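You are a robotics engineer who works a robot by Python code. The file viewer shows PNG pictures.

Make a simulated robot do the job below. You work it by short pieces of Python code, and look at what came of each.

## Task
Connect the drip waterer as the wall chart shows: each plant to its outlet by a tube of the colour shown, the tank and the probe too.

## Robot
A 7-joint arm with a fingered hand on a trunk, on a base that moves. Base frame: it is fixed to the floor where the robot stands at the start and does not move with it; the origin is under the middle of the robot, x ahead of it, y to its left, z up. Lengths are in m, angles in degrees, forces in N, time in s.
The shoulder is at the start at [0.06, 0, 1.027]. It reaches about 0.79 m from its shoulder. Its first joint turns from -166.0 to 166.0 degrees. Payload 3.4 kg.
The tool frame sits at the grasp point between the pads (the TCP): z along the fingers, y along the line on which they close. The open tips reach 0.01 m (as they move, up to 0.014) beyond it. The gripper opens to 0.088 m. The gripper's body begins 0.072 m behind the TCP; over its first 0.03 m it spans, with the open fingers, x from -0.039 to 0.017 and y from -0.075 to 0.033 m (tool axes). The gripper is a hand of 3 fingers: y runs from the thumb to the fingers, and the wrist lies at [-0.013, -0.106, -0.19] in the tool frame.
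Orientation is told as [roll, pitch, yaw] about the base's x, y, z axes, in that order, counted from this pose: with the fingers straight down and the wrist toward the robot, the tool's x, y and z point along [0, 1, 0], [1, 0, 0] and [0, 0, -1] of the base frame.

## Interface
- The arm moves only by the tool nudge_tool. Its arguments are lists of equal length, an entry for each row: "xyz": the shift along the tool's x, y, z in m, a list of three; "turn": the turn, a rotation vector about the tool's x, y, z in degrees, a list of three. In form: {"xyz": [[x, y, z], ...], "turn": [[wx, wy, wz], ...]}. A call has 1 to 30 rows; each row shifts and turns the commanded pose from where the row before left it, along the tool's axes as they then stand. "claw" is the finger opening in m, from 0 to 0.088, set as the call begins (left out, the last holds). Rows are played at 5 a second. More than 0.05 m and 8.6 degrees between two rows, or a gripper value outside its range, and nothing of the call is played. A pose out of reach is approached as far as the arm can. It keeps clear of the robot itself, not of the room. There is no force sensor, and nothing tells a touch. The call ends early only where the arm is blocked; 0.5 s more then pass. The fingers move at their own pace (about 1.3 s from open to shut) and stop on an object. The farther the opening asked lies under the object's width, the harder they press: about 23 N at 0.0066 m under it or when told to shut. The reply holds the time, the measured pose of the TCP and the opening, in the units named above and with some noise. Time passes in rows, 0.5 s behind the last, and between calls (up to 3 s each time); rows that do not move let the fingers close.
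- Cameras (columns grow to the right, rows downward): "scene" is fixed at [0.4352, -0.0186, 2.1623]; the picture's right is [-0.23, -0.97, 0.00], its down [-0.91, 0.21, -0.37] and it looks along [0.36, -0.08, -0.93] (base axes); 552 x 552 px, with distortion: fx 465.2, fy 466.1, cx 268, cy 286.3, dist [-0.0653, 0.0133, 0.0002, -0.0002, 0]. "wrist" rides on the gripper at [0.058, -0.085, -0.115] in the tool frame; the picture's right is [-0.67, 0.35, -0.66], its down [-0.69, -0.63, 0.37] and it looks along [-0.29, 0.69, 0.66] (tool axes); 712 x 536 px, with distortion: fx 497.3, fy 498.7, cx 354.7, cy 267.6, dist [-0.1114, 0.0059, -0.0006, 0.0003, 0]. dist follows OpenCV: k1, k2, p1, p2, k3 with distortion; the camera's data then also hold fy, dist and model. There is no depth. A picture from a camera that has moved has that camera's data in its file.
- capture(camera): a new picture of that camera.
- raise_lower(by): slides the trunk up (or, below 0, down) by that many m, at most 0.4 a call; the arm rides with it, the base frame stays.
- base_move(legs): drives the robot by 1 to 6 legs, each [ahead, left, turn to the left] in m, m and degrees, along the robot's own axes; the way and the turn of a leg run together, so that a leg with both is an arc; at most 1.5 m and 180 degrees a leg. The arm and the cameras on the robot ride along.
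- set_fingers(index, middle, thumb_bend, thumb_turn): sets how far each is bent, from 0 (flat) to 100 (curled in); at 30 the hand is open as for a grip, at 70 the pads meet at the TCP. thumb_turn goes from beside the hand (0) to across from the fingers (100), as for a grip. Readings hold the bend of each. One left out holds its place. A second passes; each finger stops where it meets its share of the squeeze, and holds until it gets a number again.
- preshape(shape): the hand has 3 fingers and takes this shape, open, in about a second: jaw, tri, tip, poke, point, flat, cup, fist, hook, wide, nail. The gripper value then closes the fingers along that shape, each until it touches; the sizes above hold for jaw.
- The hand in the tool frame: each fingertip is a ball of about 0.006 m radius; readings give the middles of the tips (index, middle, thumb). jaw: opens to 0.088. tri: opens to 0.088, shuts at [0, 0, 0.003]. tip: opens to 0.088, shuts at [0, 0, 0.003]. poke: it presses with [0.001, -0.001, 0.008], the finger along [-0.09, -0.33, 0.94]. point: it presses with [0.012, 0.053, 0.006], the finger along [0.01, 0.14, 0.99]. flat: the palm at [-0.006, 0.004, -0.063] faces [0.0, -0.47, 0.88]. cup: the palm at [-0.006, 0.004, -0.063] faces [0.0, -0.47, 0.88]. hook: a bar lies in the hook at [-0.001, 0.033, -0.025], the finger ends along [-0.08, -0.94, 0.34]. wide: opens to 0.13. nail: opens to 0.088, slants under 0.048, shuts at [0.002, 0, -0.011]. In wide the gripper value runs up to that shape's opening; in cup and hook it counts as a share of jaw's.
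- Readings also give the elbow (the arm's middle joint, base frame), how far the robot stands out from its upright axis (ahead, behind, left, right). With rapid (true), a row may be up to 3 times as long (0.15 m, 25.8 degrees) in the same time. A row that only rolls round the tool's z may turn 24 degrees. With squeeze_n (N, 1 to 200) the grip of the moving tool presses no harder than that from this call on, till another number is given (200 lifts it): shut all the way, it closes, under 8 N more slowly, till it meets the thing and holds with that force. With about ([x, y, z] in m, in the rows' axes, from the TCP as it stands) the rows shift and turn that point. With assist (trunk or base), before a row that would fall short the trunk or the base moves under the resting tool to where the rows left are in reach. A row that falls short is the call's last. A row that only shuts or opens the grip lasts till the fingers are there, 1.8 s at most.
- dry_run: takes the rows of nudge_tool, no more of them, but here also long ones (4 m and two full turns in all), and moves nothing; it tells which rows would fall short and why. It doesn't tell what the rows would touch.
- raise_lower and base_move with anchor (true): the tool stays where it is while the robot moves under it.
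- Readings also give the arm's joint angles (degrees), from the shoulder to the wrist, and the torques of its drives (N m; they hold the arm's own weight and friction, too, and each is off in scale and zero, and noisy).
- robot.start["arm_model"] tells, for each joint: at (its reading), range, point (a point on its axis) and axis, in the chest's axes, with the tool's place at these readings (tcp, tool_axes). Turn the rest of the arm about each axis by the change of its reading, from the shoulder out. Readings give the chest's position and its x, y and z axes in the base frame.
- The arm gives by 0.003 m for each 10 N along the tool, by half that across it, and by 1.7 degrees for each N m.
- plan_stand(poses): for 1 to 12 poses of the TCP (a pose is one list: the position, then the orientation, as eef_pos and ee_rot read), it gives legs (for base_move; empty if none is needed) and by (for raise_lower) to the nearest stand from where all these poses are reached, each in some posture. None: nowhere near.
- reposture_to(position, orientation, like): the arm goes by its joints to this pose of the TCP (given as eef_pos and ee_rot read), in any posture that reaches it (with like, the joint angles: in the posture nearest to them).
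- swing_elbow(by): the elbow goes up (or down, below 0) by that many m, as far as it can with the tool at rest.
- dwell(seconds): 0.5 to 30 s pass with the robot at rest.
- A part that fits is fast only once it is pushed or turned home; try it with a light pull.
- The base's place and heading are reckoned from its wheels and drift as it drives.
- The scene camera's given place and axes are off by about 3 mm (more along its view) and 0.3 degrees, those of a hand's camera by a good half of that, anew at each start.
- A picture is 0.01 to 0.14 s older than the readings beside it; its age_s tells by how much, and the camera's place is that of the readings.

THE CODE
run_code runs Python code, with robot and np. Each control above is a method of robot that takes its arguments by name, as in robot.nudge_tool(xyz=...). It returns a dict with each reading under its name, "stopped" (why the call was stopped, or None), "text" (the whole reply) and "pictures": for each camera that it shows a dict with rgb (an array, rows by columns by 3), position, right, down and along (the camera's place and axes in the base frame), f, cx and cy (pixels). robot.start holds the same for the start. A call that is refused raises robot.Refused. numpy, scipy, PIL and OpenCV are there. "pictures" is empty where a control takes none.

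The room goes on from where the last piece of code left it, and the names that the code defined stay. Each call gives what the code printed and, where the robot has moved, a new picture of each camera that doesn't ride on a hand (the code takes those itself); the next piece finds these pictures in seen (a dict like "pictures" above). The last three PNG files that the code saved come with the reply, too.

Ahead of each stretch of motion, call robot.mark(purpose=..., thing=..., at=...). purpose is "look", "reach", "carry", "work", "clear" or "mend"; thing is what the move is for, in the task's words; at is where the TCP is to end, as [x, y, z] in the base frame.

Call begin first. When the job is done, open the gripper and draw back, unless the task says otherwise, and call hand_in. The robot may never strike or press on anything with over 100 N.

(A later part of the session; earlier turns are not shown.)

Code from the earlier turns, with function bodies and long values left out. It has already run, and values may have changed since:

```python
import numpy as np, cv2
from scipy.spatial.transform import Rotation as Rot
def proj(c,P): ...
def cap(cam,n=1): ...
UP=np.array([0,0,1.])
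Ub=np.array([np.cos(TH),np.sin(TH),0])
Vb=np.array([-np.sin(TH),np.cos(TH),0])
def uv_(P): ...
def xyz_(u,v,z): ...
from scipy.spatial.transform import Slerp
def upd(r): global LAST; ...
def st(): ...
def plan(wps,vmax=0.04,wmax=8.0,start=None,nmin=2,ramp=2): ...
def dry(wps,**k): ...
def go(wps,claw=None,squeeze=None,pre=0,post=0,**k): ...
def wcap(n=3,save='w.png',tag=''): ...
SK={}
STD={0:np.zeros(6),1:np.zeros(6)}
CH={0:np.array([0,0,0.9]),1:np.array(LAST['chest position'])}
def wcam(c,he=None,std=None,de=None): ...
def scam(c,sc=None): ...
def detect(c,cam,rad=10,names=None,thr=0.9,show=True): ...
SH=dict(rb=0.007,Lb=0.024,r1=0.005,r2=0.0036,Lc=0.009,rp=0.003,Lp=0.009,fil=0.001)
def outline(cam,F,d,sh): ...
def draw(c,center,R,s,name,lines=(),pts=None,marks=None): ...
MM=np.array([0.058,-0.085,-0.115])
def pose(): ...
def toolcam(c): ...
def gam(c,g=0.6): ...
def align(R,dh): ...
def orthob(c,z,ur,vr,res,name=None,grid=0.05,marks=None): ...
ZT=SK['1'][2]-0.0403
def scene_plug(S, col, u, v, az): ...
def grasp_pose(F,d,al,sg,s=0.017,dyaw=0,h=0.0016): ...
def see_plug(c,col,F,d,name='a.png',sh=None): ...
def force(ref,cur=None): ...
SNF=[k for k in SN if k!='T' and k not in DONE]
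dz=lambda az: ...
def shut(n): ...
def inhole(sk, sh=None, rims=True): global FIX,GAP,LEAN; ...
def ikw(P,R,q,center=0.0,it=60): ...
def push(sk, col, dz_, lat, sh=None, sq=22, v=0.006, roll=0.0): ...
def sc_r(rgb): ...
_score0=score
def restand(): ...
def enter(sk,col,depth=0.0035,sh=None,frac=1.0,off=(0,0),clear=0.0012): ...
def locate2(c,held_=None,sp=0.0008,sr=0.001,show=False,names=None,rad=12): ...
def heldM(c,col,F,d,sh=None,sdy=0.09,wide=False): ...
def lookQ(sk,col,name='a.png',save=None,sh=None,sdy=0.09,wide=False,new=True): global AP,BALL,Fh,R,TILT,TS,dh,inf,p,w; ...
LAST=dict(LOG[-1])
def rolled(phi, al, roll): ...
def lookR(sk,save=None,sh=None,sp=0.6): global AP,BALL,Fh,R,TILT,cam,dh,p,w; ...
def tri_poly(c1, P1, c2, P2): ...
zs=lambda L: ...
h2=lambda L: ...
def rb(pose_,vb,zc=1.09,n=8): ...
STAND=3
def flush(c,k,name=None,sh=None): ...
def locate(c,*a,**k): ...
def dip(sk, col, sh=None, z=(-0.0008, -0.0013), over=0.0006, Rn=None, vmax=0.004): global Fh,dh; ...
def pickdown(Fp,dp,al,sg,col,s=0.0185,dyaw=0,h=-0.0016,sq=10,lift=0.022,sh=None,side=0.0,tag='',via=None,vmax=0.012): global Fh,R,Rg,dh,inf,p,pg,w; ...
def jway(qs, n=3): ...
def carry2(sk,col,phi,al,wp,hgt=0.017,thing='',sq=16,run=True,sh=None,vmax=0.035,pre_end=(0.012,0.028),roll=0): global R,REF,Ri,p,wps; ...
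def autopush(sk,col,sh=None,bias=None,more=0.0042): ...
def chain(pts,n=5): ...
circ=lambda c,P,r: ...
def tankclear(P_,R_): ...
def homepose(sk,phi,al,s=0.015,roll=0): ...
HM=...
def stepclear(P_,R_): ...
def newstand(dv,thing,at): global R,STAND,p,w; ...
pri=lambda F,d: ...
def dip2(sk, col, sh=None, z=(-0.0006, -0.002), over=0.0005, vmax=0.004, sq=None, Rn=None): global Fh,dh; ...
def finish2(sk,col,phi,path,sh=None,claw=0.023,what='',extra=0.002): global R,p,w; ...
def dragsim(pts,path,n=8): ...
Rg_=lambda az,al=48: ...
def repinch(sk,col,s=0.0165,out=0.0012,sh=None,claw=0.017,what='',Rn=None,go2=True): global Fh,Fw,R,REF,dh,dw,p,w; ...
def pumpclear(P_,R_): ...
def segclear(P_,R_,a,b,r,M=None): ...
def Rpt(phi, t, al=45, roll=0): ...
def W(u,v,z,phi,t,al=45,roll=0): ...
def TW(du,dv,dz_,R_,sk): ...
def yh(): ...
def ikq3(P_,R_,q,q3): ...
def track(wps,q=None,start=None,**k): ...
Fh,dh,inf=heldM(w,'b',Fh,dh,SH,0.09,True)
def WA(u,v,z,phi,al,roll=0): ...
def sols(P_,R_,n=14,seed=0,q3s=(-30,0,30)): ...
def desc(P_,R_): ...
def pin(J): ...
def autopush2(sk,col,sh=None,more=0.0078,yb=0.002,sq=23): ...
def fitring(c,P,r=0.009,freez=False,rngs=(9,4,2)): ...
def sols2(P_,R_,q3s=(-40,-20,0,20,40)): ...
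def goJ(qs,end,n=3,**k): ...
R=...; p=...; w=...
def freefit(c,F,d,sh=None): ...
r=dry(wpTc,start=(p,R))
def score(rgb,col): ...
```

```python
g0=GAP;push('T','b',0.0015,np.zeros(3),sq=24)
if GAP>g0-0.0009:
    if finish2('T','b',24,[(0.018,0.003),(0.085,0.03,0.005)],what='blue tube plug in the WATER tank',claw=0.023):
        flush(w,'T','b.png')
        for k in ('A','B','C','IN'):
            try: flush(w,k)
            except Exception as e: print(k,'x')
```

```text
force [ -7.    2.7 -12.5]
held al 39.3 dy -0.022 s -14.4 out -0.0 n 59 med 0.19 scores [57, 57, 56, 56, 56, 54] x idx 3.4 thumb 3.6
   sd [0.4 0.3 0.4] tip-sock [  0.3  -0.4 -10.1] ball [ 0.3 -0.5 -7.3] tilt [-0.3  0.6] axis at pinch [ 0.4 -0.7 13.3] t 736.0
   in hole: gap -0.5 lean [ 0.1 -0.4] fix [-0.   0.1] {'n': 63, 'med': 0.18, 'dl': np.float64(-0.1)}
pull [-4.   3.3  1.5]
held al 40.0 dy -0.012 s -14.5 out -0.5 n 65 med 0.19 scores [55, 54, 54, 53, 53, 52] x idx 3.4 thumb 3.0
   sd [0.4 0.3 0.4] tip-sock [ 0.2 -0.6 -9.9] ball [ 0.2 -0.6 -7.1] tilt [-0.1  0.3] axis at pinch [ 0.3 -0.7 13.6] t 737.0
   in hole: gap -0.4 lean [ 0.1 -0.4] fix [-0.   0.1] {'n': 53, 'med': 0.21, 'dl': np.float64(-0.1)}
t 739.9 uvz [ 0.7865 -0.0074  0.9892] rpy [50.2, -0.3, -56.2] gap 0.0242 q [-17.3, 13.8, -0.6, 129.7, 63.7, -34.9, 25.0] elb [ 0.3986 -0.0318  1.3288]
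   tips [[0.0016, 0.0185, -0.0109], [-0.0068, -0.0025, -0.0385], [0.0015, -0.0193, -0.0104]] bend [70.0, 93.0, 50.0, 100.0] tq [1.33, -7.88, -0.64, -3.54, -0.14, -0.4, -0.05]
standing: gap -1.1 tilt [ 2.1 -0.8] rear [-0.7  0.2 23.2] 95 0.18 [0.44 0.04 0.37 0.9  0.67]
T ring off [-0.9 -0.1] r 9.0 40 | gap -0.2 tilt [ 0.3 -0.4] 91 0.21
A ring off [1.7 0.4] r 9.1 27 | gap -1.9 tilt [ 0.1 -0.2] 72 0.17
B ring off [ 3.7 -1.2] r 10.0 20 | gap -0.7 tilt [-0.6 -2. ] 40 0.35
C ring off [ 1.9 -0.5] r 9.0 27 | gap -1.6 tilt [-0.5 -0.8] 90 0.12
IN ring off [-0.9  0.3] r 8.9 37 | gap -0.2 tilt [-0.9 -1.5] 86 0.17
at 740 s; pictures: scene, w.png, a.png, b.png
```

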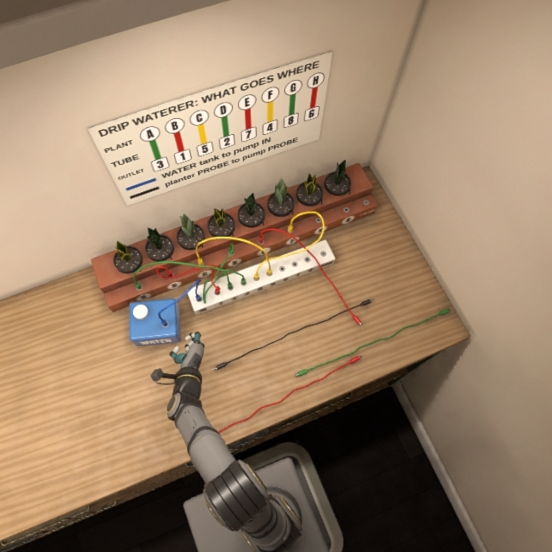

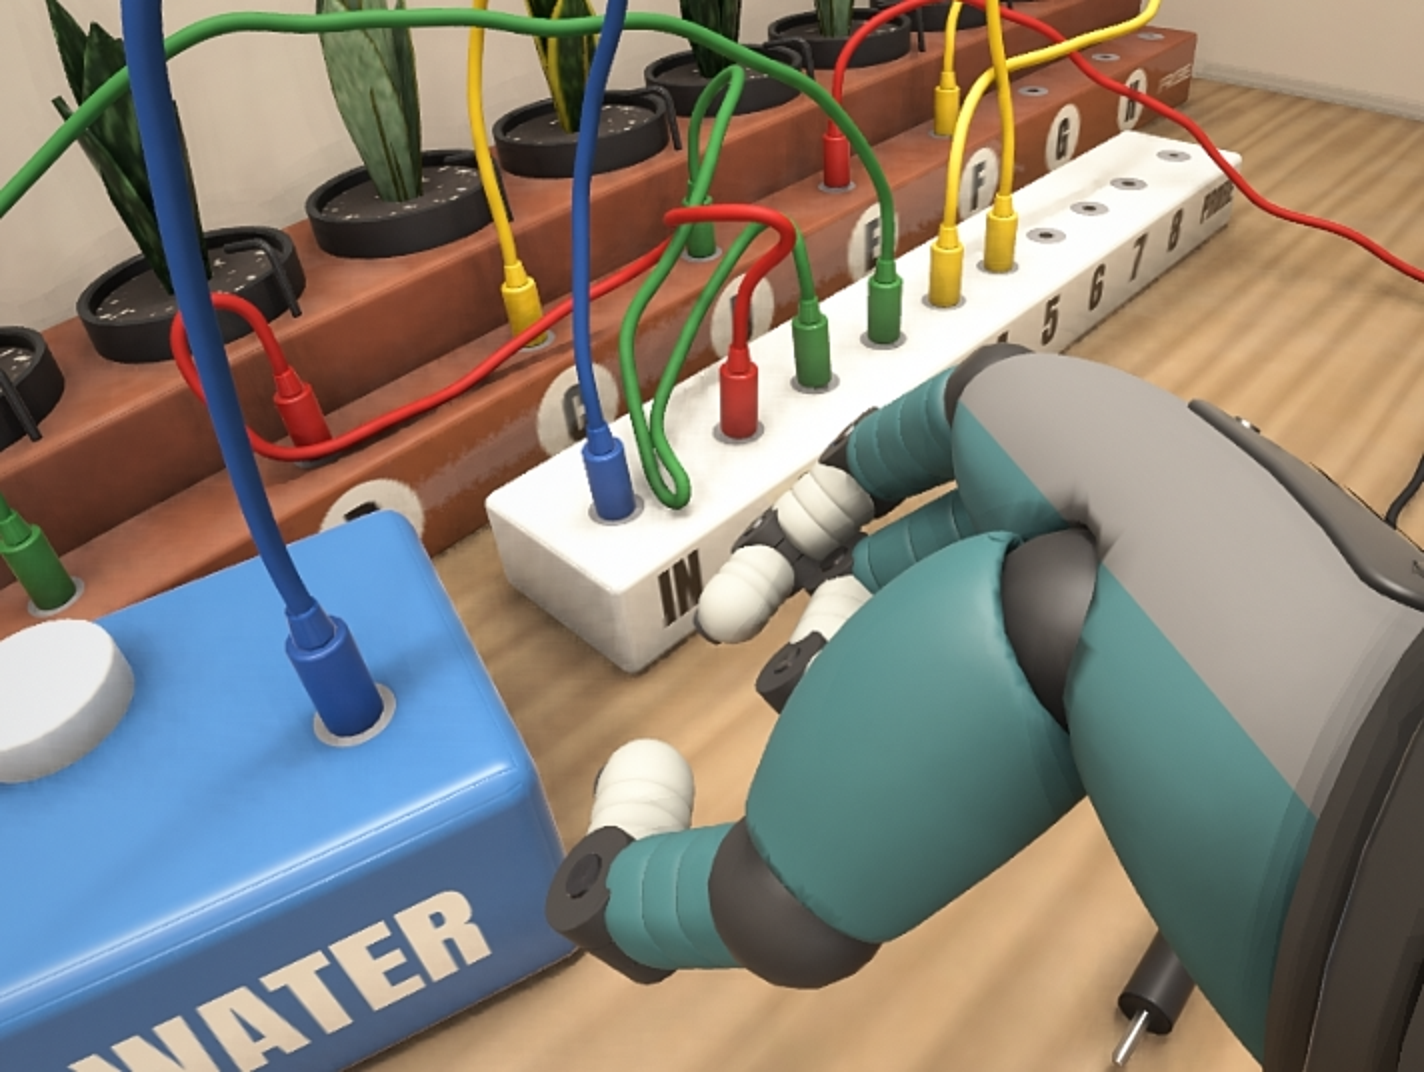

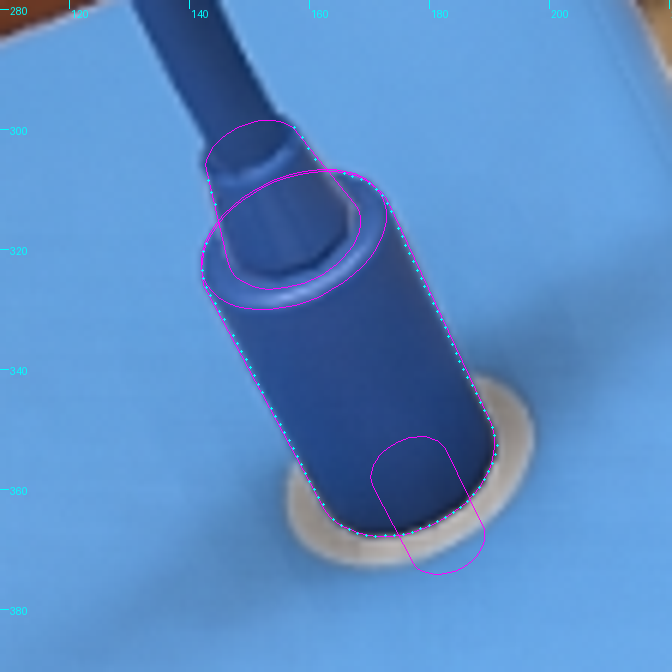

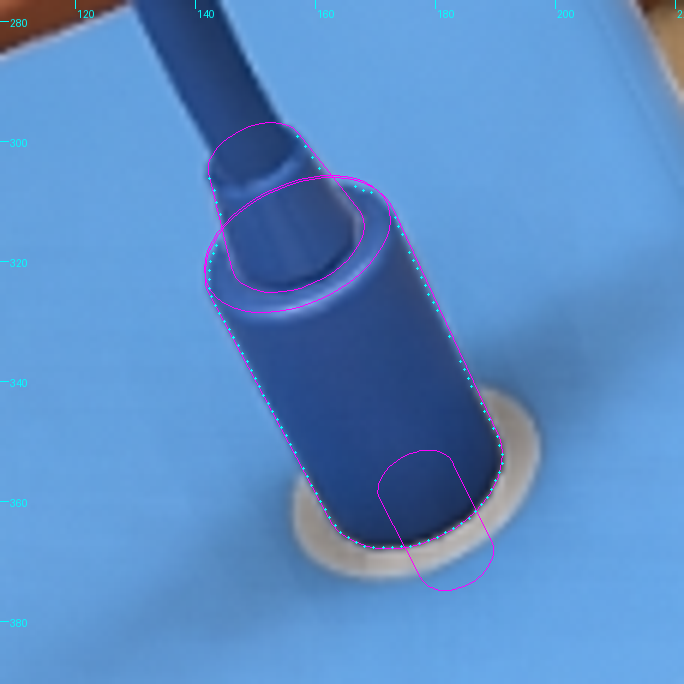

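```python
print(LAST['robot x, y, heading'],uv_(LAST['chest position']),np.degrees(np.arctan2(Ub[1],Ub[0])))
DV=0.397;sh_=lambda a:(a[0]+Vb*DV,a[1])
Q=track([(p+Vb*DV,R)],start=(p,R));print(Q[::3].round().astype(int),Q[-1].round())
for nm,(u,v,az) in dict(R3=(0.551,0.027,93),G2=(0.612,-0.28,90),K=(0.715,-0.08,95),E=(0.688,-0.487,-167)).items():
    d_=dz(az);print(nm,sols(*sh_(grasp_pose(xyz_(u,v,ZT+0.0064)+d_*0.0124,d_,44,-1,s=0.018,h=0.0))))
for sk,phi,al in (('H',15,50),('H',25,58),('G',20,55),('PR',15,50),('PR',28,58),('6',28,42),('7',28,42),('8',28,42),('pr',25,42)):
    print(sk,phi,al);sols2(*sh_(homepose(sk,phi,al,s=0.04)),q3s=(-30,0,30))
```

```text
[0.2522, -0.0132, 9.1] [ 0.2474 -0.0569  1.0871] 9.7
[[-19  15   1 129  67 -36  23   0]
 [-29  23   8 116  85 -48  14   0]
 [-38  37  13  95  96 -60   5   0]
 [-48  57  16  60 101 -72  -8   0]] [-54.  71.  17.  33. 102. -78. -19.   0.]
R3 [(42, [-47, 60, 0, 67, -121, -73, -2]), (29, [-64, 65, -30, 67, -97, -85, -6]), (15, [-29, 65, 30, 67, -149, -63, 9])]
G2 [(23, [-8, 43, 0, 101, -140, -81, -31]), (22, [-8, 43, 0, 101, 40, 81, 149]), (22, [-33, 48, -30, 101, 56, 93, 139])]
K []
E [(31, [-32, 59, -30, 79, -16, 83, 75]), (24, [-12, 54, 0, 79, -38, 90, 89]), (21, [-12, 54, 0, 79, 142, -90, -91])]
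H 15 50
   [[-4, -30, -3, 26, 95], [7, 0, -45, 30, 112], [19, 30, -78, 38, 120]]
   [[-4, -30, 177, -26, -85], [7, 0, 135, -30, -68], [19, 30, 102, -38, -60]]
H 25 58
   [[0, -30, 12, 34, 70], [9, 0, -26, 35, 82], [18, 30, -60, 40, 91]]
   [[0, -30, 192, -34, -110], [9, 0, 154, -35, -98], [18, 30, 120, -40, -89]]
G 20 55
   [[-13, -30, -6, 33, 96], [-1, 0, -44, 37, 110], [10, 30, -75, 45, 117]]
   [[-13, -30, 174, -33, -84], [-1, 0, 136, -37, -70], [10, 30, 105, -45, -63]]
PR 15 50
   [[7, -30, 8, 30, 82], [14, 0, -31, 31, 94], [22, 30, -66, 36, 102]]
   [[7, -30, 188, -30, -98], [14, 0, 149, -31, -86], [22, 30, 114, -36, -78]]
PR 28 58
   [[13, -30, -158, -39, 237], [17, 0, -12, 39, 62], [20, 30, -45, 40, 66]]
   [[13, -30, 22, 39, 57], [17, 0, -12, 39, 62], [20, 30, 135, -40, -114]]
6 28 42
   [[-41, -30, -88, 16, 188], [-19, 0, -101, 30, 185], [4, 30, -111, 43, 178]]
   [[-41, -30, 92, -16, 8], [-19, 0, 79, -30, 5], [4, 30, 69, -43, -1]]
7 28 42
   [[-37, -30, -105, 14, 202], [-14, 0, -109, 27, 190], [10, 30, -116, 40, 181]]
   [[-37, -30, 75, -14, 22], [-14, 0, 71, -27, 10], [10, 30, 64, -40, 1]]
8 28 42
   [[-32, -30, -126, 12, 219], [-8, 0, -118, 24, 196], [16, 30, -120, 36, 182]]
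   [[-32, -30, 54, -12, 39], [-8, 0, 62, -24, 16], [16, 30, 60, -36, 2]]
pr 25 42
   [[-27, -30, -138, 12, 229], [-3, 0, -123, 23, 199], [22, 30, -123, 34, 183]]
   [[-27, -30, 42, -12, 49], [-3, 0, 57, -23, 19], [22, 30, 57, -34, 3]]
at 740 s; pictures: none, as the robot has not moved
```

```python
S=scam(cap('scene',6));orthob(S,ZT+0.004,(0.50,0.80),(-0.78,0.12),0.0007,'o.png')
Fp,dp=scene_plug(S,'r',0.551,0.025,93);Fp=Fp-Ub*0.003
pg,Rg=grasp_pose(Fp,dp,44,-1,s=0.018,h=-0.001,dyaw=0);ph=pg+UP*0.037-dp*0.015;print(sols(ph,Rg))
q0=np.array(LAST['joint angles']);q1=ikw(ph,Rg,np.array([5,35,0,105,35,85,150.]))[0];print(q1.round())
qa=q0+(q1-q0)*0.15+np.array([0,-6,0,2,-6,0,0]);qb=q0+(q1-q0)*0.5+np.array([0,-16,0,6,0,0,0]);qb[4]=qa[4]-2
for qq,P_,R_ in jway([q0,qa,qb,q1],3): print(qq.round().astype(int),uv_(P_).round(3),'z',uv_(R_[:,2]).round(2),'cam',uv_(P_+R_@MM).round(3),'low %.3f'%(min((P_+R_@m[:3])[2]-m[3] for m in HM)-ZT),'tank %.3f'%tankclear(P_,R_)[0])
wps=goJ([q0,qa,qb,q1],(ph,Rg),n=5);Q=track(wps,start=(p,R));print(len(Q));print(Q[::3].round().astype(int),Q[-1].round())
```

```text
plug [ 0.557  -0.0488  0.8862] az 92
[(25, [18, 32, 0, 112, 18, 89, 135]), (24, [45, 36, 30, 112, 6, 86, 147]), (20, [-8, 36, -30, 112, 28, 94, 123])]
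[ 13.  32.  -6. 112.  20.  90. 132.]
[-17  14  -1 130  64 -35  25] [ 0.788 -0.006  0.992] z [ 0.7   0.31 -0.64] cam [0.706 0.051 1.109] low 0.114 tank 0.051
[-14  11  -1 129  53 -21  37] [0.79  0.014 0.997] z [ 0.64  0.49 -0.59] cam [0.709 0.039 1.126] low 0.114 tank 0.050
[-11   9  -2 129  50  -7  49] [0.781 0.018 0.993] z [ 0.6   0.61 -0.52] cam [0.716 0.012 1.133] low 0.101 tank 0.045
[ -7   8  -2 128  50   7  61] [0.766 0.019 0.991] z [ 0.59  0.68 -0.44] cam [ 0.721 -0.018  1.134] low 0.092 tank 0.049
[ -4   7  -3 127  50  21  73] [0.748 0.021 0.991] z [ 0.59  0.72 -0.38] cam [ 0.722 -0.046  1.127] low 0.083 tank 0.071
[  0   7  -3 126  48  34  85] [0.726 0.021 0.988] z [ 0.58  0.73 -0.35] cam [ 0.72  -0.071  1.112] low 0.075 tank 0.099
[  3  10  -4 124  44  48  97] [0.697 0.016 0.973] z [ 0.53  0.74 -0.4 ] cam [ 0.714 -0.093  1.082] low 0.062 tank 0.122
[  6  15  -5 121  38  62 108] [0.659 0.001 0.951] z [ 0.43  0.75 -0.51] cam [ 0.702 -0.116  1.042] low 0.048 tank 0.134
[ 10  23  -5 117  29  76 120] [ 0.61  -0.025  0.929] z [ 0.24  0.74 -0.63] cam [ 0.678 -0.144  0.998] low 0.041 tank 0.150
[ 13  32  -6 112  20  90 132] [ 0.554 -0.06   0.915] z [-0.03  0.69 -0.72] cam [ 0.644 -0.178  0.958] low 0.035 tank 0.164
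23
[[-16  13   0 129  61 -32  27   0]
 [ -9  10   1 129  51 -11  45   0]
 [-13   8  -8 128  54   8  58   0]
 [-12   7 -13 127  51  26  76   0]
 [-10   9 -16 125  48  45  91   0]
 [ -8  16 -19 121  42  63 105   0]
 [ -6  24 -22 117  35  78 116   0]
 [ -4  33 -25 113  27  91 124   0]] [ -4.  34. -25. 112.  26.  93. 125.   0.]
at 740 s; pictures: o.png
```

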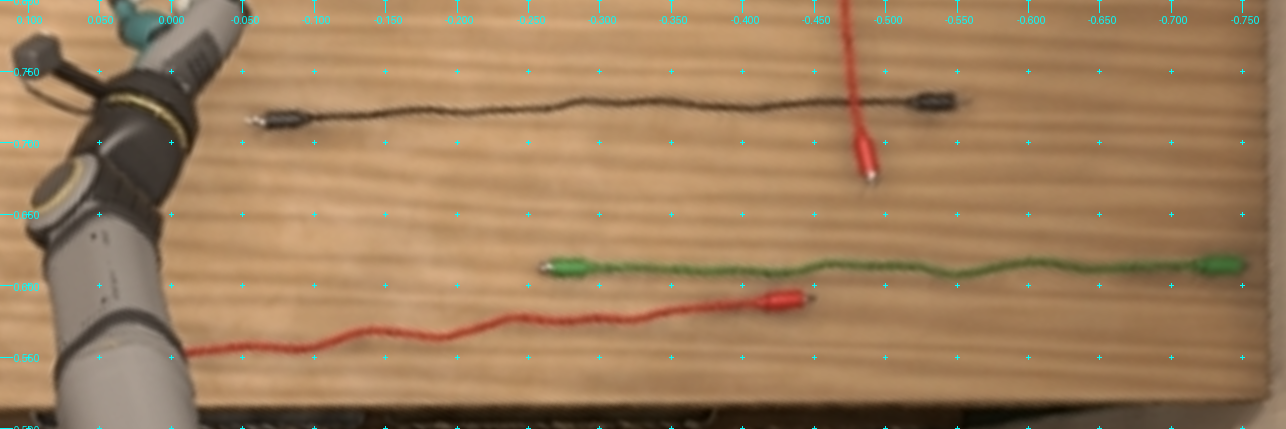

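```python
dp=dz(96);Fp=xyz_(0.549,0.024,ZT+0.0064)+dp*0.0124
pg,Rg=grasp_pose(Fp,dp,45,-1,s=0.018,h=-0.001,dyaw=0);ph=pg+UP*0.037-dp*0.015
q1=ikw(ph,Rg,np.array([0,32,0,112,30,85,140.]))[0];print(q1.round())
qa=q0+(q1-q0)*0.15+np.array([0,-6,0,3,-6,0,0]);qb=q0+(q1-q0)*0.5+np.array([2,-14,0,8,0,0,0]);qb[4]=qa[4]-2
wps=goJ([q0,qa,qb,q1],(ph,Rg),n=5);Q=track(wps,start=(p,R));print(len(Q),Q[-1].round());PP=plan(wps,start=(p,R))[2]
print('tank',min(tankclear(*a)[0] for a in PP).round(3),'low',min(min((a[0]+a[1]@m[:3])[2]-m[3] for m in HM) for a in PP)-ZT,'max u',max(uv_(a[0])[0] for a in PP).round(3))
r=dry(wps,start=(p,R))
if 'every row' in r['text'] and Q[-1,5]>60 and min(tankclear(*a)[0] for a in PP)>0.02:
    robot.mark(purpose='reach',thing='red tube for plant H, left plug',at=list(map(float,pg)))
    go(wps,start=(p,R));st();w=wcap(n=3,tag='R3 L hover');p,R=locate(w);Fp,dp=see_plug(w,'r',Fp,dp);Fp,dp=freefit(w,Fp,dp)
```

```text
[  4.  30.  -3. 116.  26.  87. 137.]
23 [-11.  31. -20. 116.  31.  90. 131.   0.]
tank 0.046 low 0.03293916042886835 max u 0.788
23 rows: every row is in reach
fingertips at the last pose, as now bent (base frame): [[0.525, 0.091, 0.923], [0.549, 0.083, 0.949], [0.561, 0.101, 0.922]]
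t 745.1 uvz [0.5492 0.012  0.9162] rpy [-45.1, 0.0, -164.8] gap 0.0239 q [-22.6, 34.1, -32.5, 116.1, 36.0, 93.4, 125.9] elb [ 0.4737 -0.0114  1.2863]
   tips [[0.0016, 0.0185, -0.0109], [-0.0068, -0.0025, -0.0385], [0.0015, -0.0193, -0.0104]] bend [70.0, 93.0, 50.0, 100.0] tq [1.67, -8.36, -1.84, -2.6, -0.03, 0.73, 0.01]
seen [0.551  0.0242 0.8858] az 97.7 el -1.3 moved [ 1.6  0.2 -0.7] h 6.0 60 0.15
free fit [0.5503 0.0251 0.8852] shift [-0.5  0.9 -0.4]
at 745 s; pictures: scene, w.png, a.png
```

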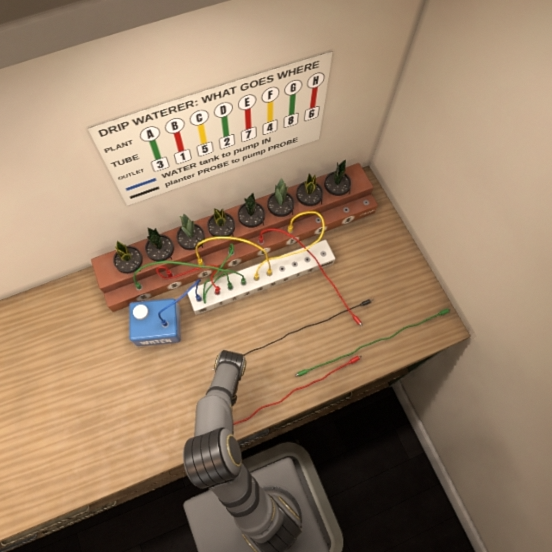

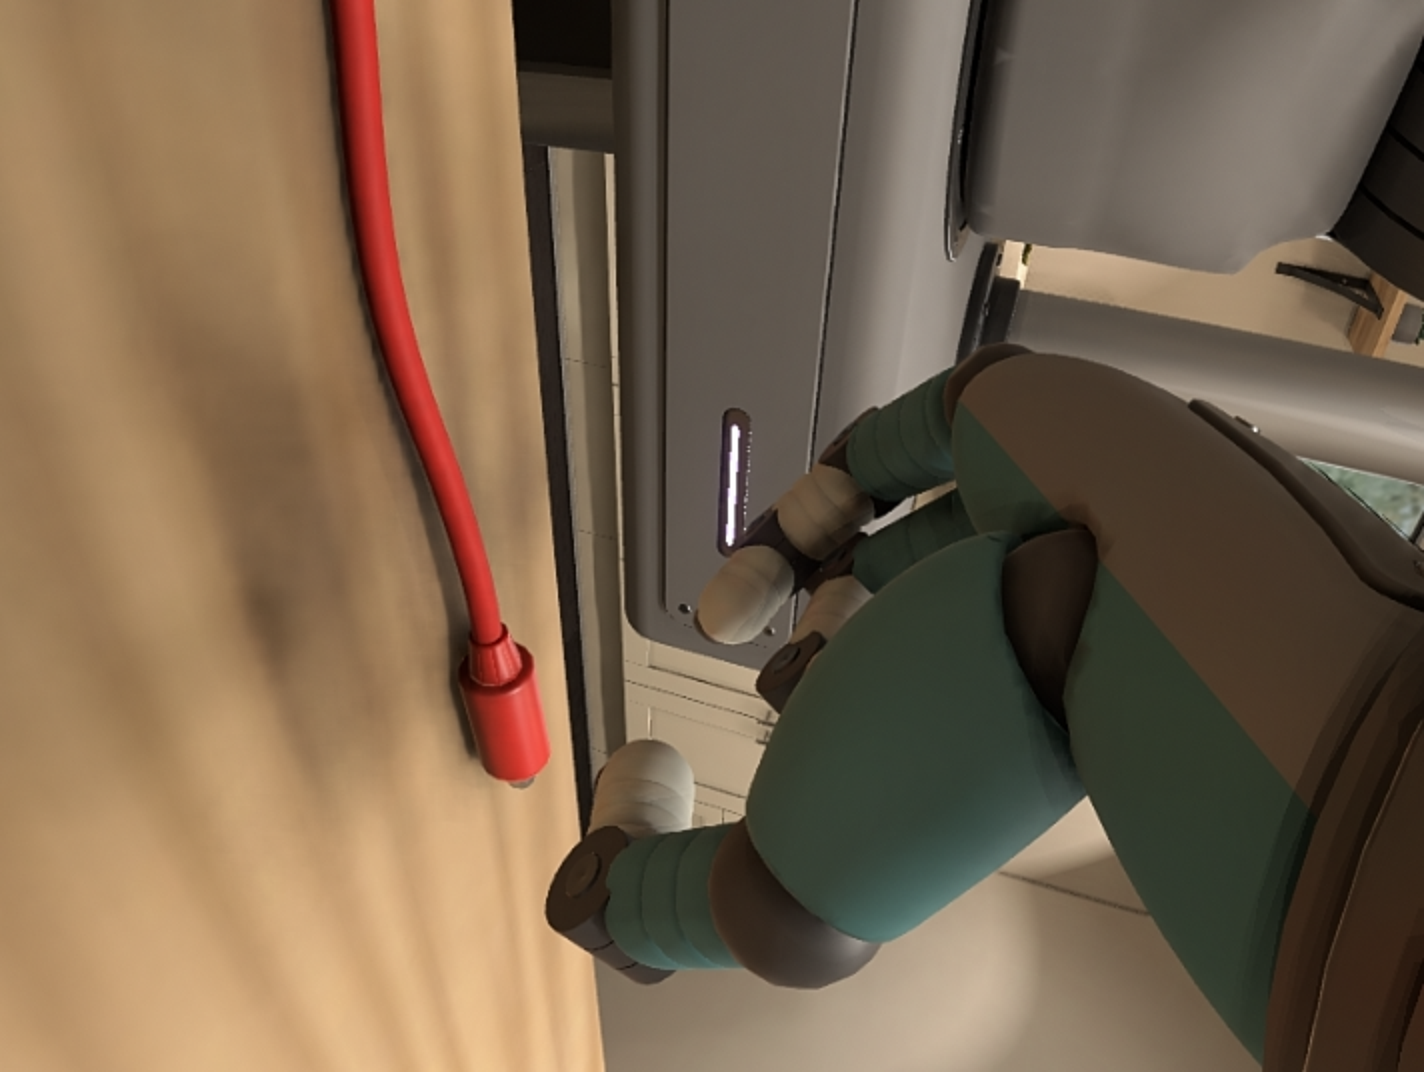

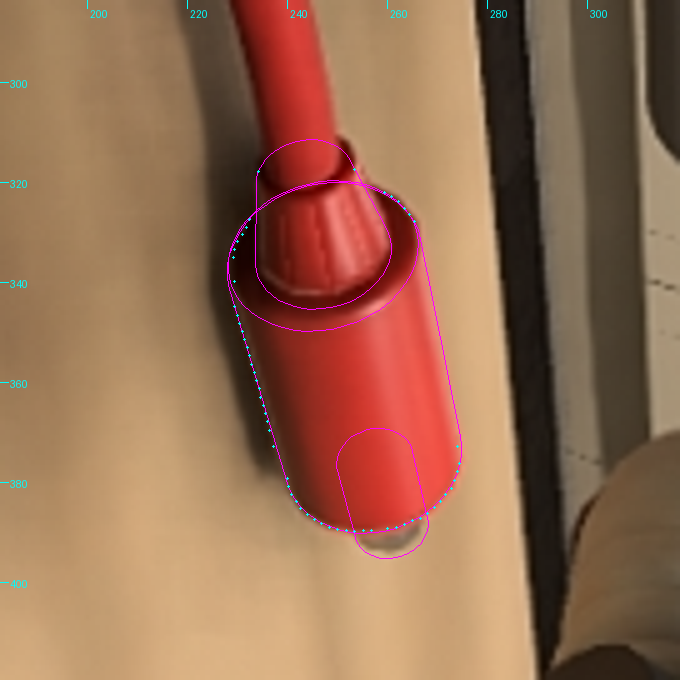

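```python
pickdown(Fp,dp,45,-1,'r',s=0.018,h=-0.0014,dyaw=0,tag='R3 L',sq=14)
```

```text
down force [-0.8  1.5 -3.2] closed [ 2.   0.6 -7. ] gap 0.0102
t 749.0 uvz [0.5472 0.0288 0.9008] rpy [-44.9, -0.2, -163.5] gap 0.0091 q [-23.9, 36.1, -30.3, 116.0, 37.9, 91.2, 126.4] elb [ 0.4784 -0.0052  1.278 ]
   tips [[0.003, 0.0091, -0.0119], [-0.0069, -0.0029, -0.0481], [0.0024, -0.012, -0.0124]] bend [74.0, 100.0, 50.0, 100.0] tq [1.39, -9.47, -1.85, -2.55, 0.01, 0.75, 0.03]
held al 45.1 dy -0.011 s -18.5 out 1.8 n 54 med 0.30 scores [44, 43, 42, 40, 25, 11] x idx 3.0 thumb 2.4
at 749 s; pictures: scene, a.png
```

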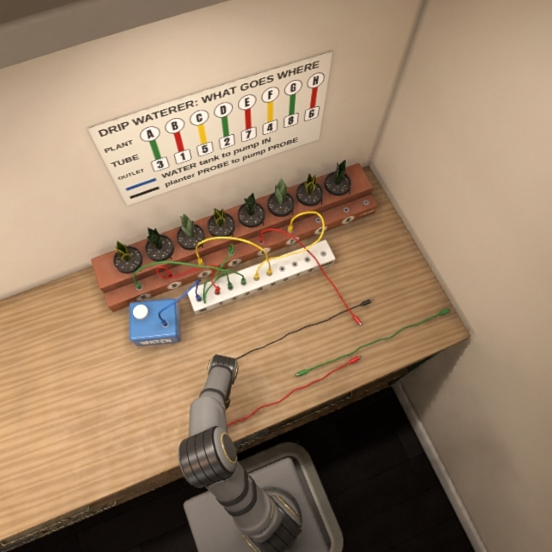

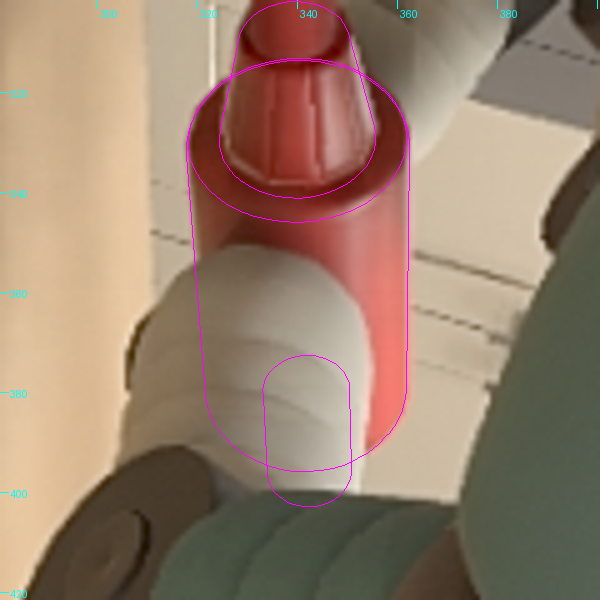

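```python
robot.mark(purpose='mend',thing='red tube plug (seat it deeper in the pinch)',at=list(map(float,pg)))
ref=dict(LAST);p0,R0=pose()
go([(p0-UP*0.015,R0),(p0-UP*0.0236,R0)],start=(p0,R0),vmax=0.01,squeeze=4,claw=0.0);print(force(ref),LAST['finger_gap'])
shut(14);print(force(ref),LAST['finger_gap']);p0,R0=pose();go([(p0+UP*0.022,R0)],start=(p0,R0),vmax=0.012);st()
w=wcap(n=2,tag='R3 L lifted',save=None);p,R=locate(w);Fh,dh,inf=heldM(w,'r',Fh,dh);tc=toolcam(w)
draw(gam(w,0.7),proj(tc,Fh-dh*0.009),60,5,'a.png',outline(tc,Fh,dh,SH))
```

```text
[ -0.6  -1.1 -12.7] 0.0101
[ -0.4  -1.6 -14.2] 0.0092
t 752.3 uvz [0.5464 0.029  0.8997] rpy [-45.0, -0.2, -163.4] gap 0.0082 q [-23.8, 36.2, -30.0, 116.2, 37.9, 90.9, 126.3] elb [ 0.4807 -0.0049  1.2796]
   tips [[0.0026, 0.0077, -0.0106], [-0.0075, -0.0025, -0.0496], [0.0023, -0.0132, -0.0121]] bend [74.0, 100.0, 50.0, 100.0] tq [1.0, -9.43, -1.82, -2.46, 0.04, 0.74, -0.04]
held al 43.9 dy -0.004 s -17.1 out 0.8 n 51 med 0.28 scores [44, 43, 42, 42, 41, 40] x idx 2.6 thumb 2.3
at 752 s; pictures: scene, a.png
```

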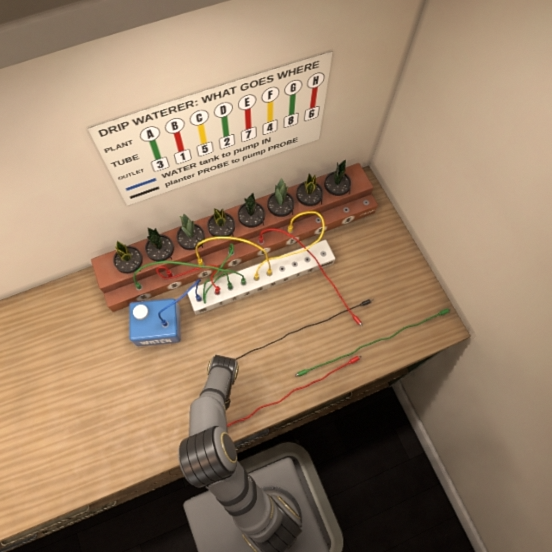

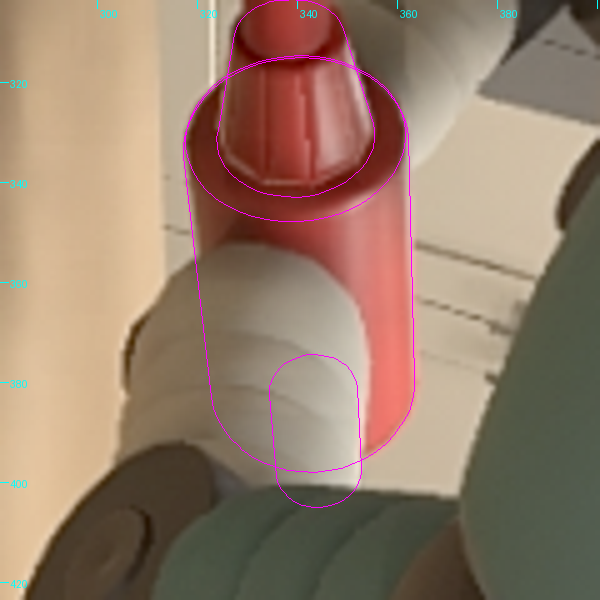

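```python
q0=np.array(LAST['joint angles']);Pe,Re=W(0.77,-0.19,1.11,8,0.97);qE=ikq3(Pe,Re,[10,10,0,115,100,-35,-10],0)[0];print(qE.round(),sols2(Pe,Re))
def show(qs,n=2):
    for qq,P_,R_ in jway(qs,n): print(qq.round().astype(int),desc(P_,R_)[:-22],'low %.3f'%(min((P_+R_@m[:3])[2]-m[3] for m in HM)-ZT),'dR %.2f'%np.linalg.norm(P_-xyz_(0.59,-0.43,0.886)))
qs=[q0,[-12,22,-24,121,42,78,116],[4,12,-12,124,48,48,92],[14,8,-4,124,52,12,62],[12,5,0,122,58,-20,35],qE];show(qs)
wpH=pin(jway(qs,5));Q=track(wpH,start=(p,R));print(len(Q));print(Q[::2].round().astype(int),Q[-1].round())
```

```text
[[-33, -40, -66, 29, 139], [-13, -20, -65, 29, 139], [8, 0, -64, 28, 138], [28, 20, -64, 28, 138], [48, 40, -63, 28, 138]]
   [[-33, -40, 114, -29, -41], [-13, -20, 115, -29, -41], [8, 0, 116, -28, -42], [28, 20, 116, -28, -42], [48, 40, 117, -28, -42]]
[  8.  -1.   0. 119. 116. -28. -42.] None
[-24  36 -30 116  38  91 126] pos [0.549 0.019 0.905] phi -83 roll 0 plugdown -1 cam [ 0.646 -0.083  0.939] low 0.019 dR 0.46
[ -9  20 -22 122  43  74 112] pos [0.622 0.    0.944] phi 268 roll -32 plugdown -6 cam [ 0.678 -0.118  1.008] low 0.044 dR 0.44
[  1  13 -14 124  47  55  97] pos [ 0.683 -0.037  0.961] phi -86 roll -57 plugdown 2 cam [ 0.701 -0.145  1.055] low 0.047 dR 0.42
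[  9  10  -9 124  49  36  82] pos [ 0.734 -0.093  0.982] phi -39 roll -68 plugdown 17 cam [ 0.715 -0.173  1.102] low 0.065 dR 0.39
[ 14   8  -5 124  51  17  66] pos [ 0.765 -0.154  1.009] phi -3 roll -53 plugdown 36 cam [ 0.717 -0.188  1.142] low 0.099 dR 0.36
[ 13   7  -2 123  54  -5  50] pos [ 0.793 -0.189  1.058] phi 6 roll -29 plugdown 56 cam [ 0.722 -0.169  1.183] low 0.154 dR 0.36
[ 12   5   0 122  58 -20  34] pos [ 0.804 -0.208  1.108] phi 5 roll -9 plugdown 68 cam [ 0.726 -0.146  1.213] low 0.211 dR 0.38
[ 11   3   0 121  66 -24  17] pos [ 0.801 -0.211  1.124] phi 6 roll 0 plugdown 75 cam [ 0.728 -0.134  1.223] low 0.234 dR 0.39
[ 10   2   0 120  79 -26  -2] pos [ 0.793 -0.214  1.13 ] phi 6 roll 5 plugdown 80 cam [ 0.73  -0.126  1.227] low 0.242 dR 0.38
[  9   0   0 120  95 -28 -21] pos [ 0.782 -0.209  1.124] phi 6 roll 5 plugdown 85 cam [ 0.731 -0.12   1.227] low 0.236 dR 0.37
[  8  -1   0 119 116 -28 -42] pos [ 0.77 -0.19  1.11] phi 8 roll -0 plugdown 86 cam [ 0.729 -0.111  1.224] low 0.224 dR 0.37
26
[[-24  35 -30 116  39  90 125   0]
 [-22  28 -32 119  42  85 119   0]
 [-20  22 -33 121  46  77 111   0]
 [-19  18 -34 123  50  67 102   0]
 [-18  15 -35 123  53  56  92   0]
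 [-18  13 -36 124  55  44  82   0]
 [-17  12 -36 124  58  32  71   0]
 [-16  10 -35 124  61  20  59   0]
 [-13   9 -30 123  69   6  42   0]
 [  8   7  -6 123  55  -9  47   0]
 [  5   5  -7 121  59 -20  33   0]
 [  2   2  -8 120  75 -26   3   0]
 [  1   0  -7 119 108 -29 -34   0]] [  1.  -1.  -7. 119. 115. -29. -41.   0.]
at 752 s; pictures: none, as the robot has not moved
```

```python
print(STD[STAND].round(4))
wpH2=wpH[:-4]+[W(0.78,-0.205,1.12,8,0.95)]
r=dry(wpH2,start=(p,R))
if 'every row' in r['text']:
    robot.mark(purpose='carry',thing='red tube, left plug to socket H',at=list(map(float,SK['H']+UP*0.017)))
    go(wpH2,start=(p,R),claw=0.0,squeeze=12);st();w=wcap(n=2,tag='R3 up');p,R=locate(w);Fh,dh,inf=heldM(w,'r',Fh,dh,SH,0.09,True)
```

```text
[ 0.0024  0.0017  0.0001 -0.0001 -0.0001  0.0033]
26 rows: every row is in reach
fingertips at the last pose, as now bent (base frame): [[0.805, -0.08, 1.12], [0.77, -0.081, 1.143], [0.797, -0.061, 1.12]]
t 758.2 uvz [ 0.7843 -0.2072  1.1104] rpy [40.9, 0.1, -72.3] gap 0.0074 q [10.2, 1.0, 0.1, 114.0, 122.7, -28.6, -51.3] elb [ 0.3454 -0.0648  1.3466]
   tips [[0.0031, 0.0076, -0.01], [-0.007, -0.002, -0.0489], [0.0023, -0.0132, -0.0121]] bend [74.0, 100.0, 50.0, 100.0] tq [1.34, -6.55, -0.35, -5.55, -0.2, 0.2, -0.06]
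held al 58.1 dy -0.086 s -17.3 out 0.8 n 41 med 0.08 scores [51, 50, 49, 49, 49, 49, 48, 5, 0] x idx 3.1 thumb 2.3
at 758 s; pictures: scene, w.png
```

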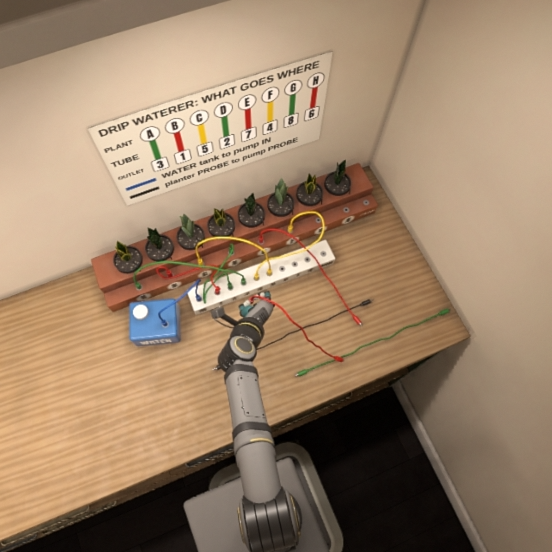

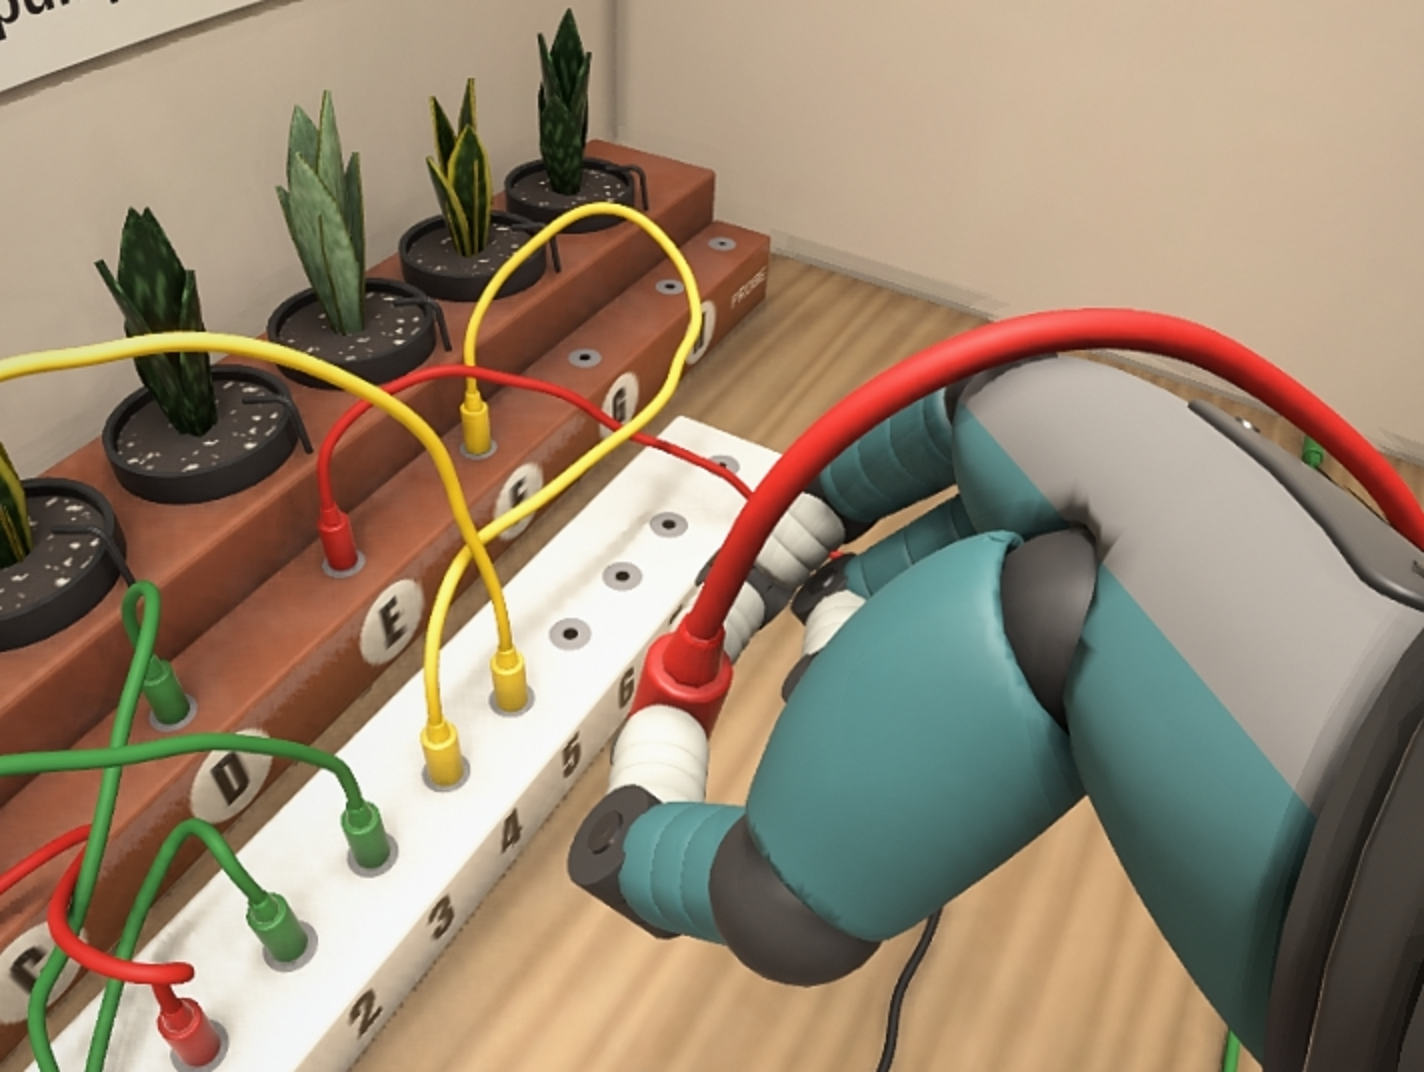

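```python
r=upd(robot.base_move(legs=[[0.004,-0.380,0.3]]));print(r.get('stopped'));st();print(LAST['robot x, y, heading'],uv_(LAST['chest position']))
prev=STAND;STAND=max(STD)+1;STD[STAND]=np.zeros(6);CH[STAND]=np.array(LAST['chest position']);w=wcap(n=3,tag='stand5')
import io,contextlib
with contextlib.redirect_stdout(io.StringIO()): detect(w,wcam(w),30,SNF)
print({k:np.round(v-proj(wcam(w),SK[k]),1).tolist() for k,v in w['obs'].items()})
Fh,dh,inf=heldM(w,'r',Fh,dh,SH,0.09,True)
```

```text
None
t 760.7 uvz [ 0.7849 -0.5844  1.1103] rpy [40.9, 0.1, -72.5] gap 0.0074 q [10.2, 1.0, 0.1, 114.0, 122.7, -28.5, -51.3] elb [ 0.3489 -0.4437  1.3466]
   tips [[0.0031, 0.0076, -0.01], [-0.007, -0.002, -0.0489], [0.0023, -0.0132, -0.0121]] bend [74.0, 100.0, 50.0, 100.0] tq [1.25, -6.77, -0.61, -5.5, -0.36, 0.16, 0.0]
[0.3172, -0.3873, 8.9] [ 0.2485 -0.434   1.0851]
{'H': [3.4, -0.2], 'PR': [3.1, 0.0]}
held al 58.5 dy -0.075 s -17.3 out 0.7 n 45 med 0.10 scores [52, 48, 48, 48, 48, 48, 47, 44, 0] x idx 3.1 thumb 2.3
at 761 s; pictures: scene, w.png
```

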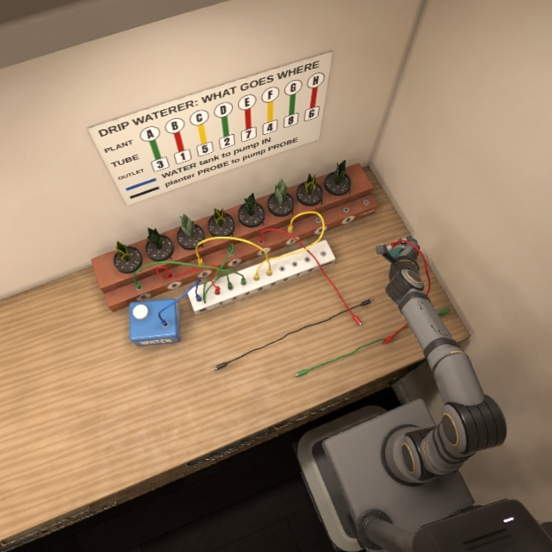

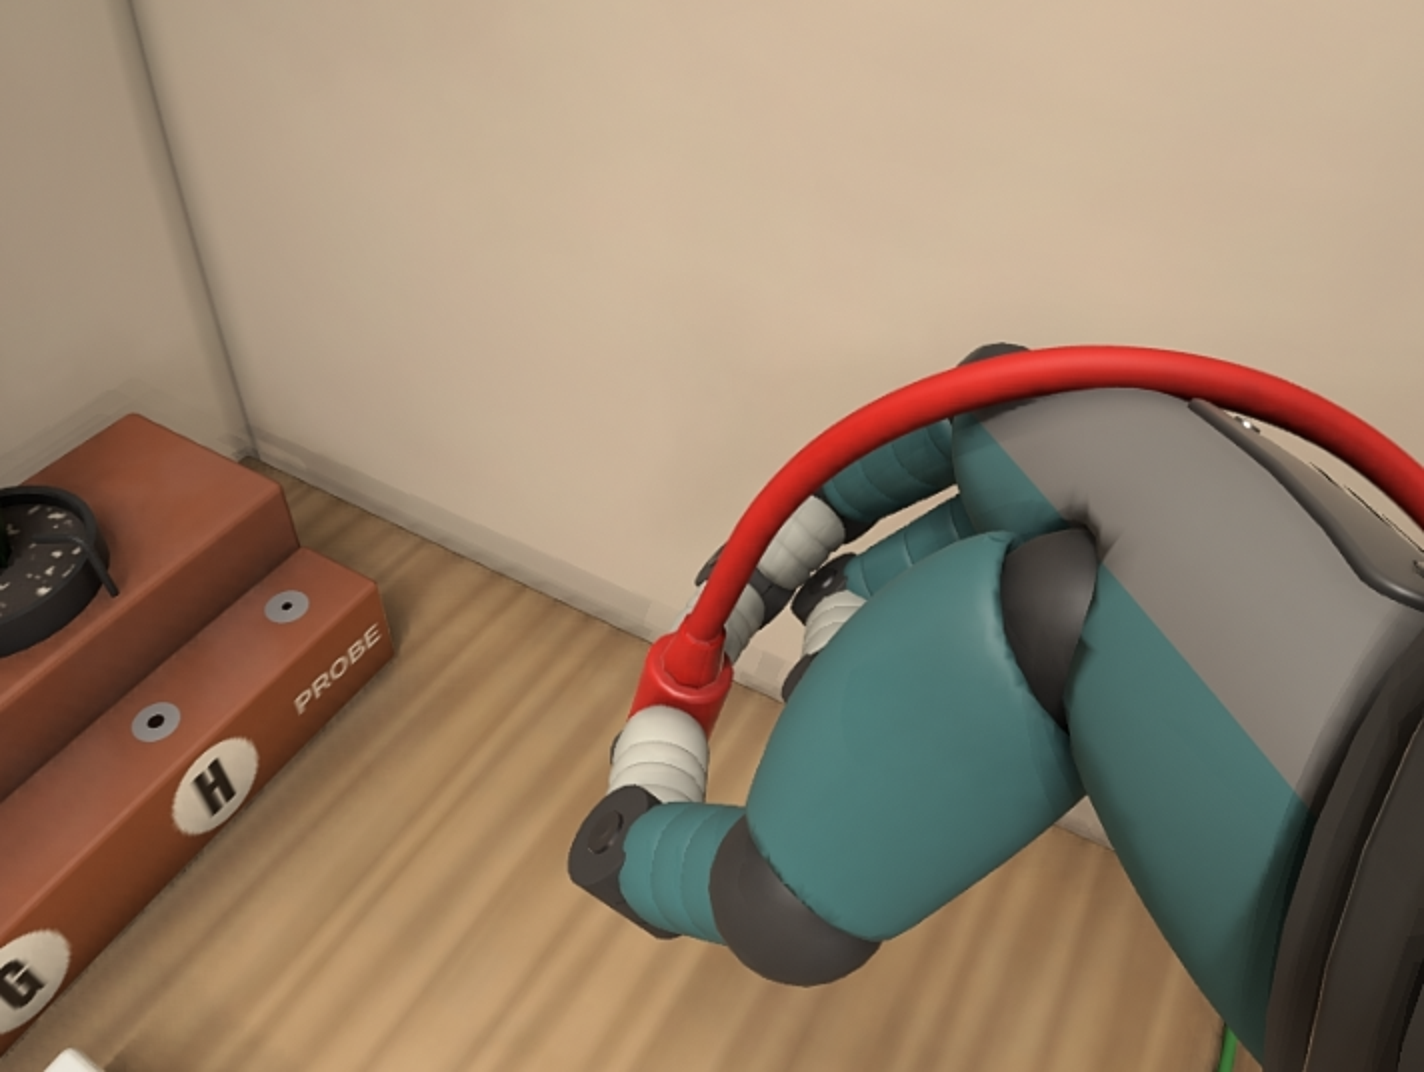

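```python
restand();p,R=locate2(w)
Ri=rolled(20,55,-2);tipT=Fh+dh*SH['Lp']
wps=[W(0.885,-0.597,1.085,14,1.0,52),TW(-0.018,-0.005,0.045,Ri,'H'),TW(0,0,0.008,Ri,'H')]
Q=track(wps,start=(p,R),vmax=0.03);print(Q[::2].round().astype(int),Q[-1].round(),stepclear(wps[-1][0]-UP*0.017,Ri));r=dry(wps,start=(p,R),vmax=0.03)
if 'every row' in r['text']:
    go(wps,start=(p,R),vmax=0.03);st();lookQ('H','r',save='w.png',wide=True);REF=dict(LAST);restand();print(w['obs'].keys())
```

```text
stand 5 [ 1.52  0.91  0.05 -0.01 -0.04  1.24] n 1 max res 0.2
[[ 10   3   0 111 124 -28 -53   0]
 [ 11  14   1 100 127 -27 -59   0]
 [ 14  26   3  86 131 -27 -67   0]
 [ 16  40   7  71 135 -29 -75   0]
 [ 17  55  11  52 137 -33 -83   0]
 [ 15  68  13  35 138 -36 -88   0]] [ 15.  72.  13.  31. 138. -37. -89.   0.] 0.007903298143512323
12 rows: every row is in reach
fingertips at the last pose, as now bent (base frame): [[1.1, -0.433, 0.963], [1.069, -0.44, 0.989], [1.088, -0.416, 0.965]]
t 764.0 uvz [ 1.0124 -0.6023  0.9531] rpy [35.0, 2.0, -60.4] gap 0.0065 q [15.3, 71.0, 15.5, 32.4, 134.6, -36.7, -87.0] elb [ 0.5587 -0.4943  1.1409]
   tips [[0.0031, 0.0076, -0.01], [-0.007, -0.002, -0.0489], [0.0023, -0.0125, -0.0113]] bend [74.0, 100.0, 50.0, 100.0] tq [0.78, -14.83, 0.2, -5.54, -0.28, 0.61, 0.01]
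held al 60.1 dy -0.052 s -17.3 out 0.7 n 41 med 0.17 scores [49, 48, 47, 47, 46, 44, 44, 42, 1] x idx 3.1 thumb 2.3
   sd [0.8 0.8 0.8] tip-sock [3.  1.4 7. ] ball [2.8 1.1 9.8] tilt [3.1 6.5] axis at pinch [ 1.6 -1.5 33.1] t 764.0
stand 5 [ 1.55  0.69  0.04 -0.01 -0.03  1.52] n 1 max res 0.2
dict_keys([])
at 764 s; pictures: scene, w.png, a.png
```

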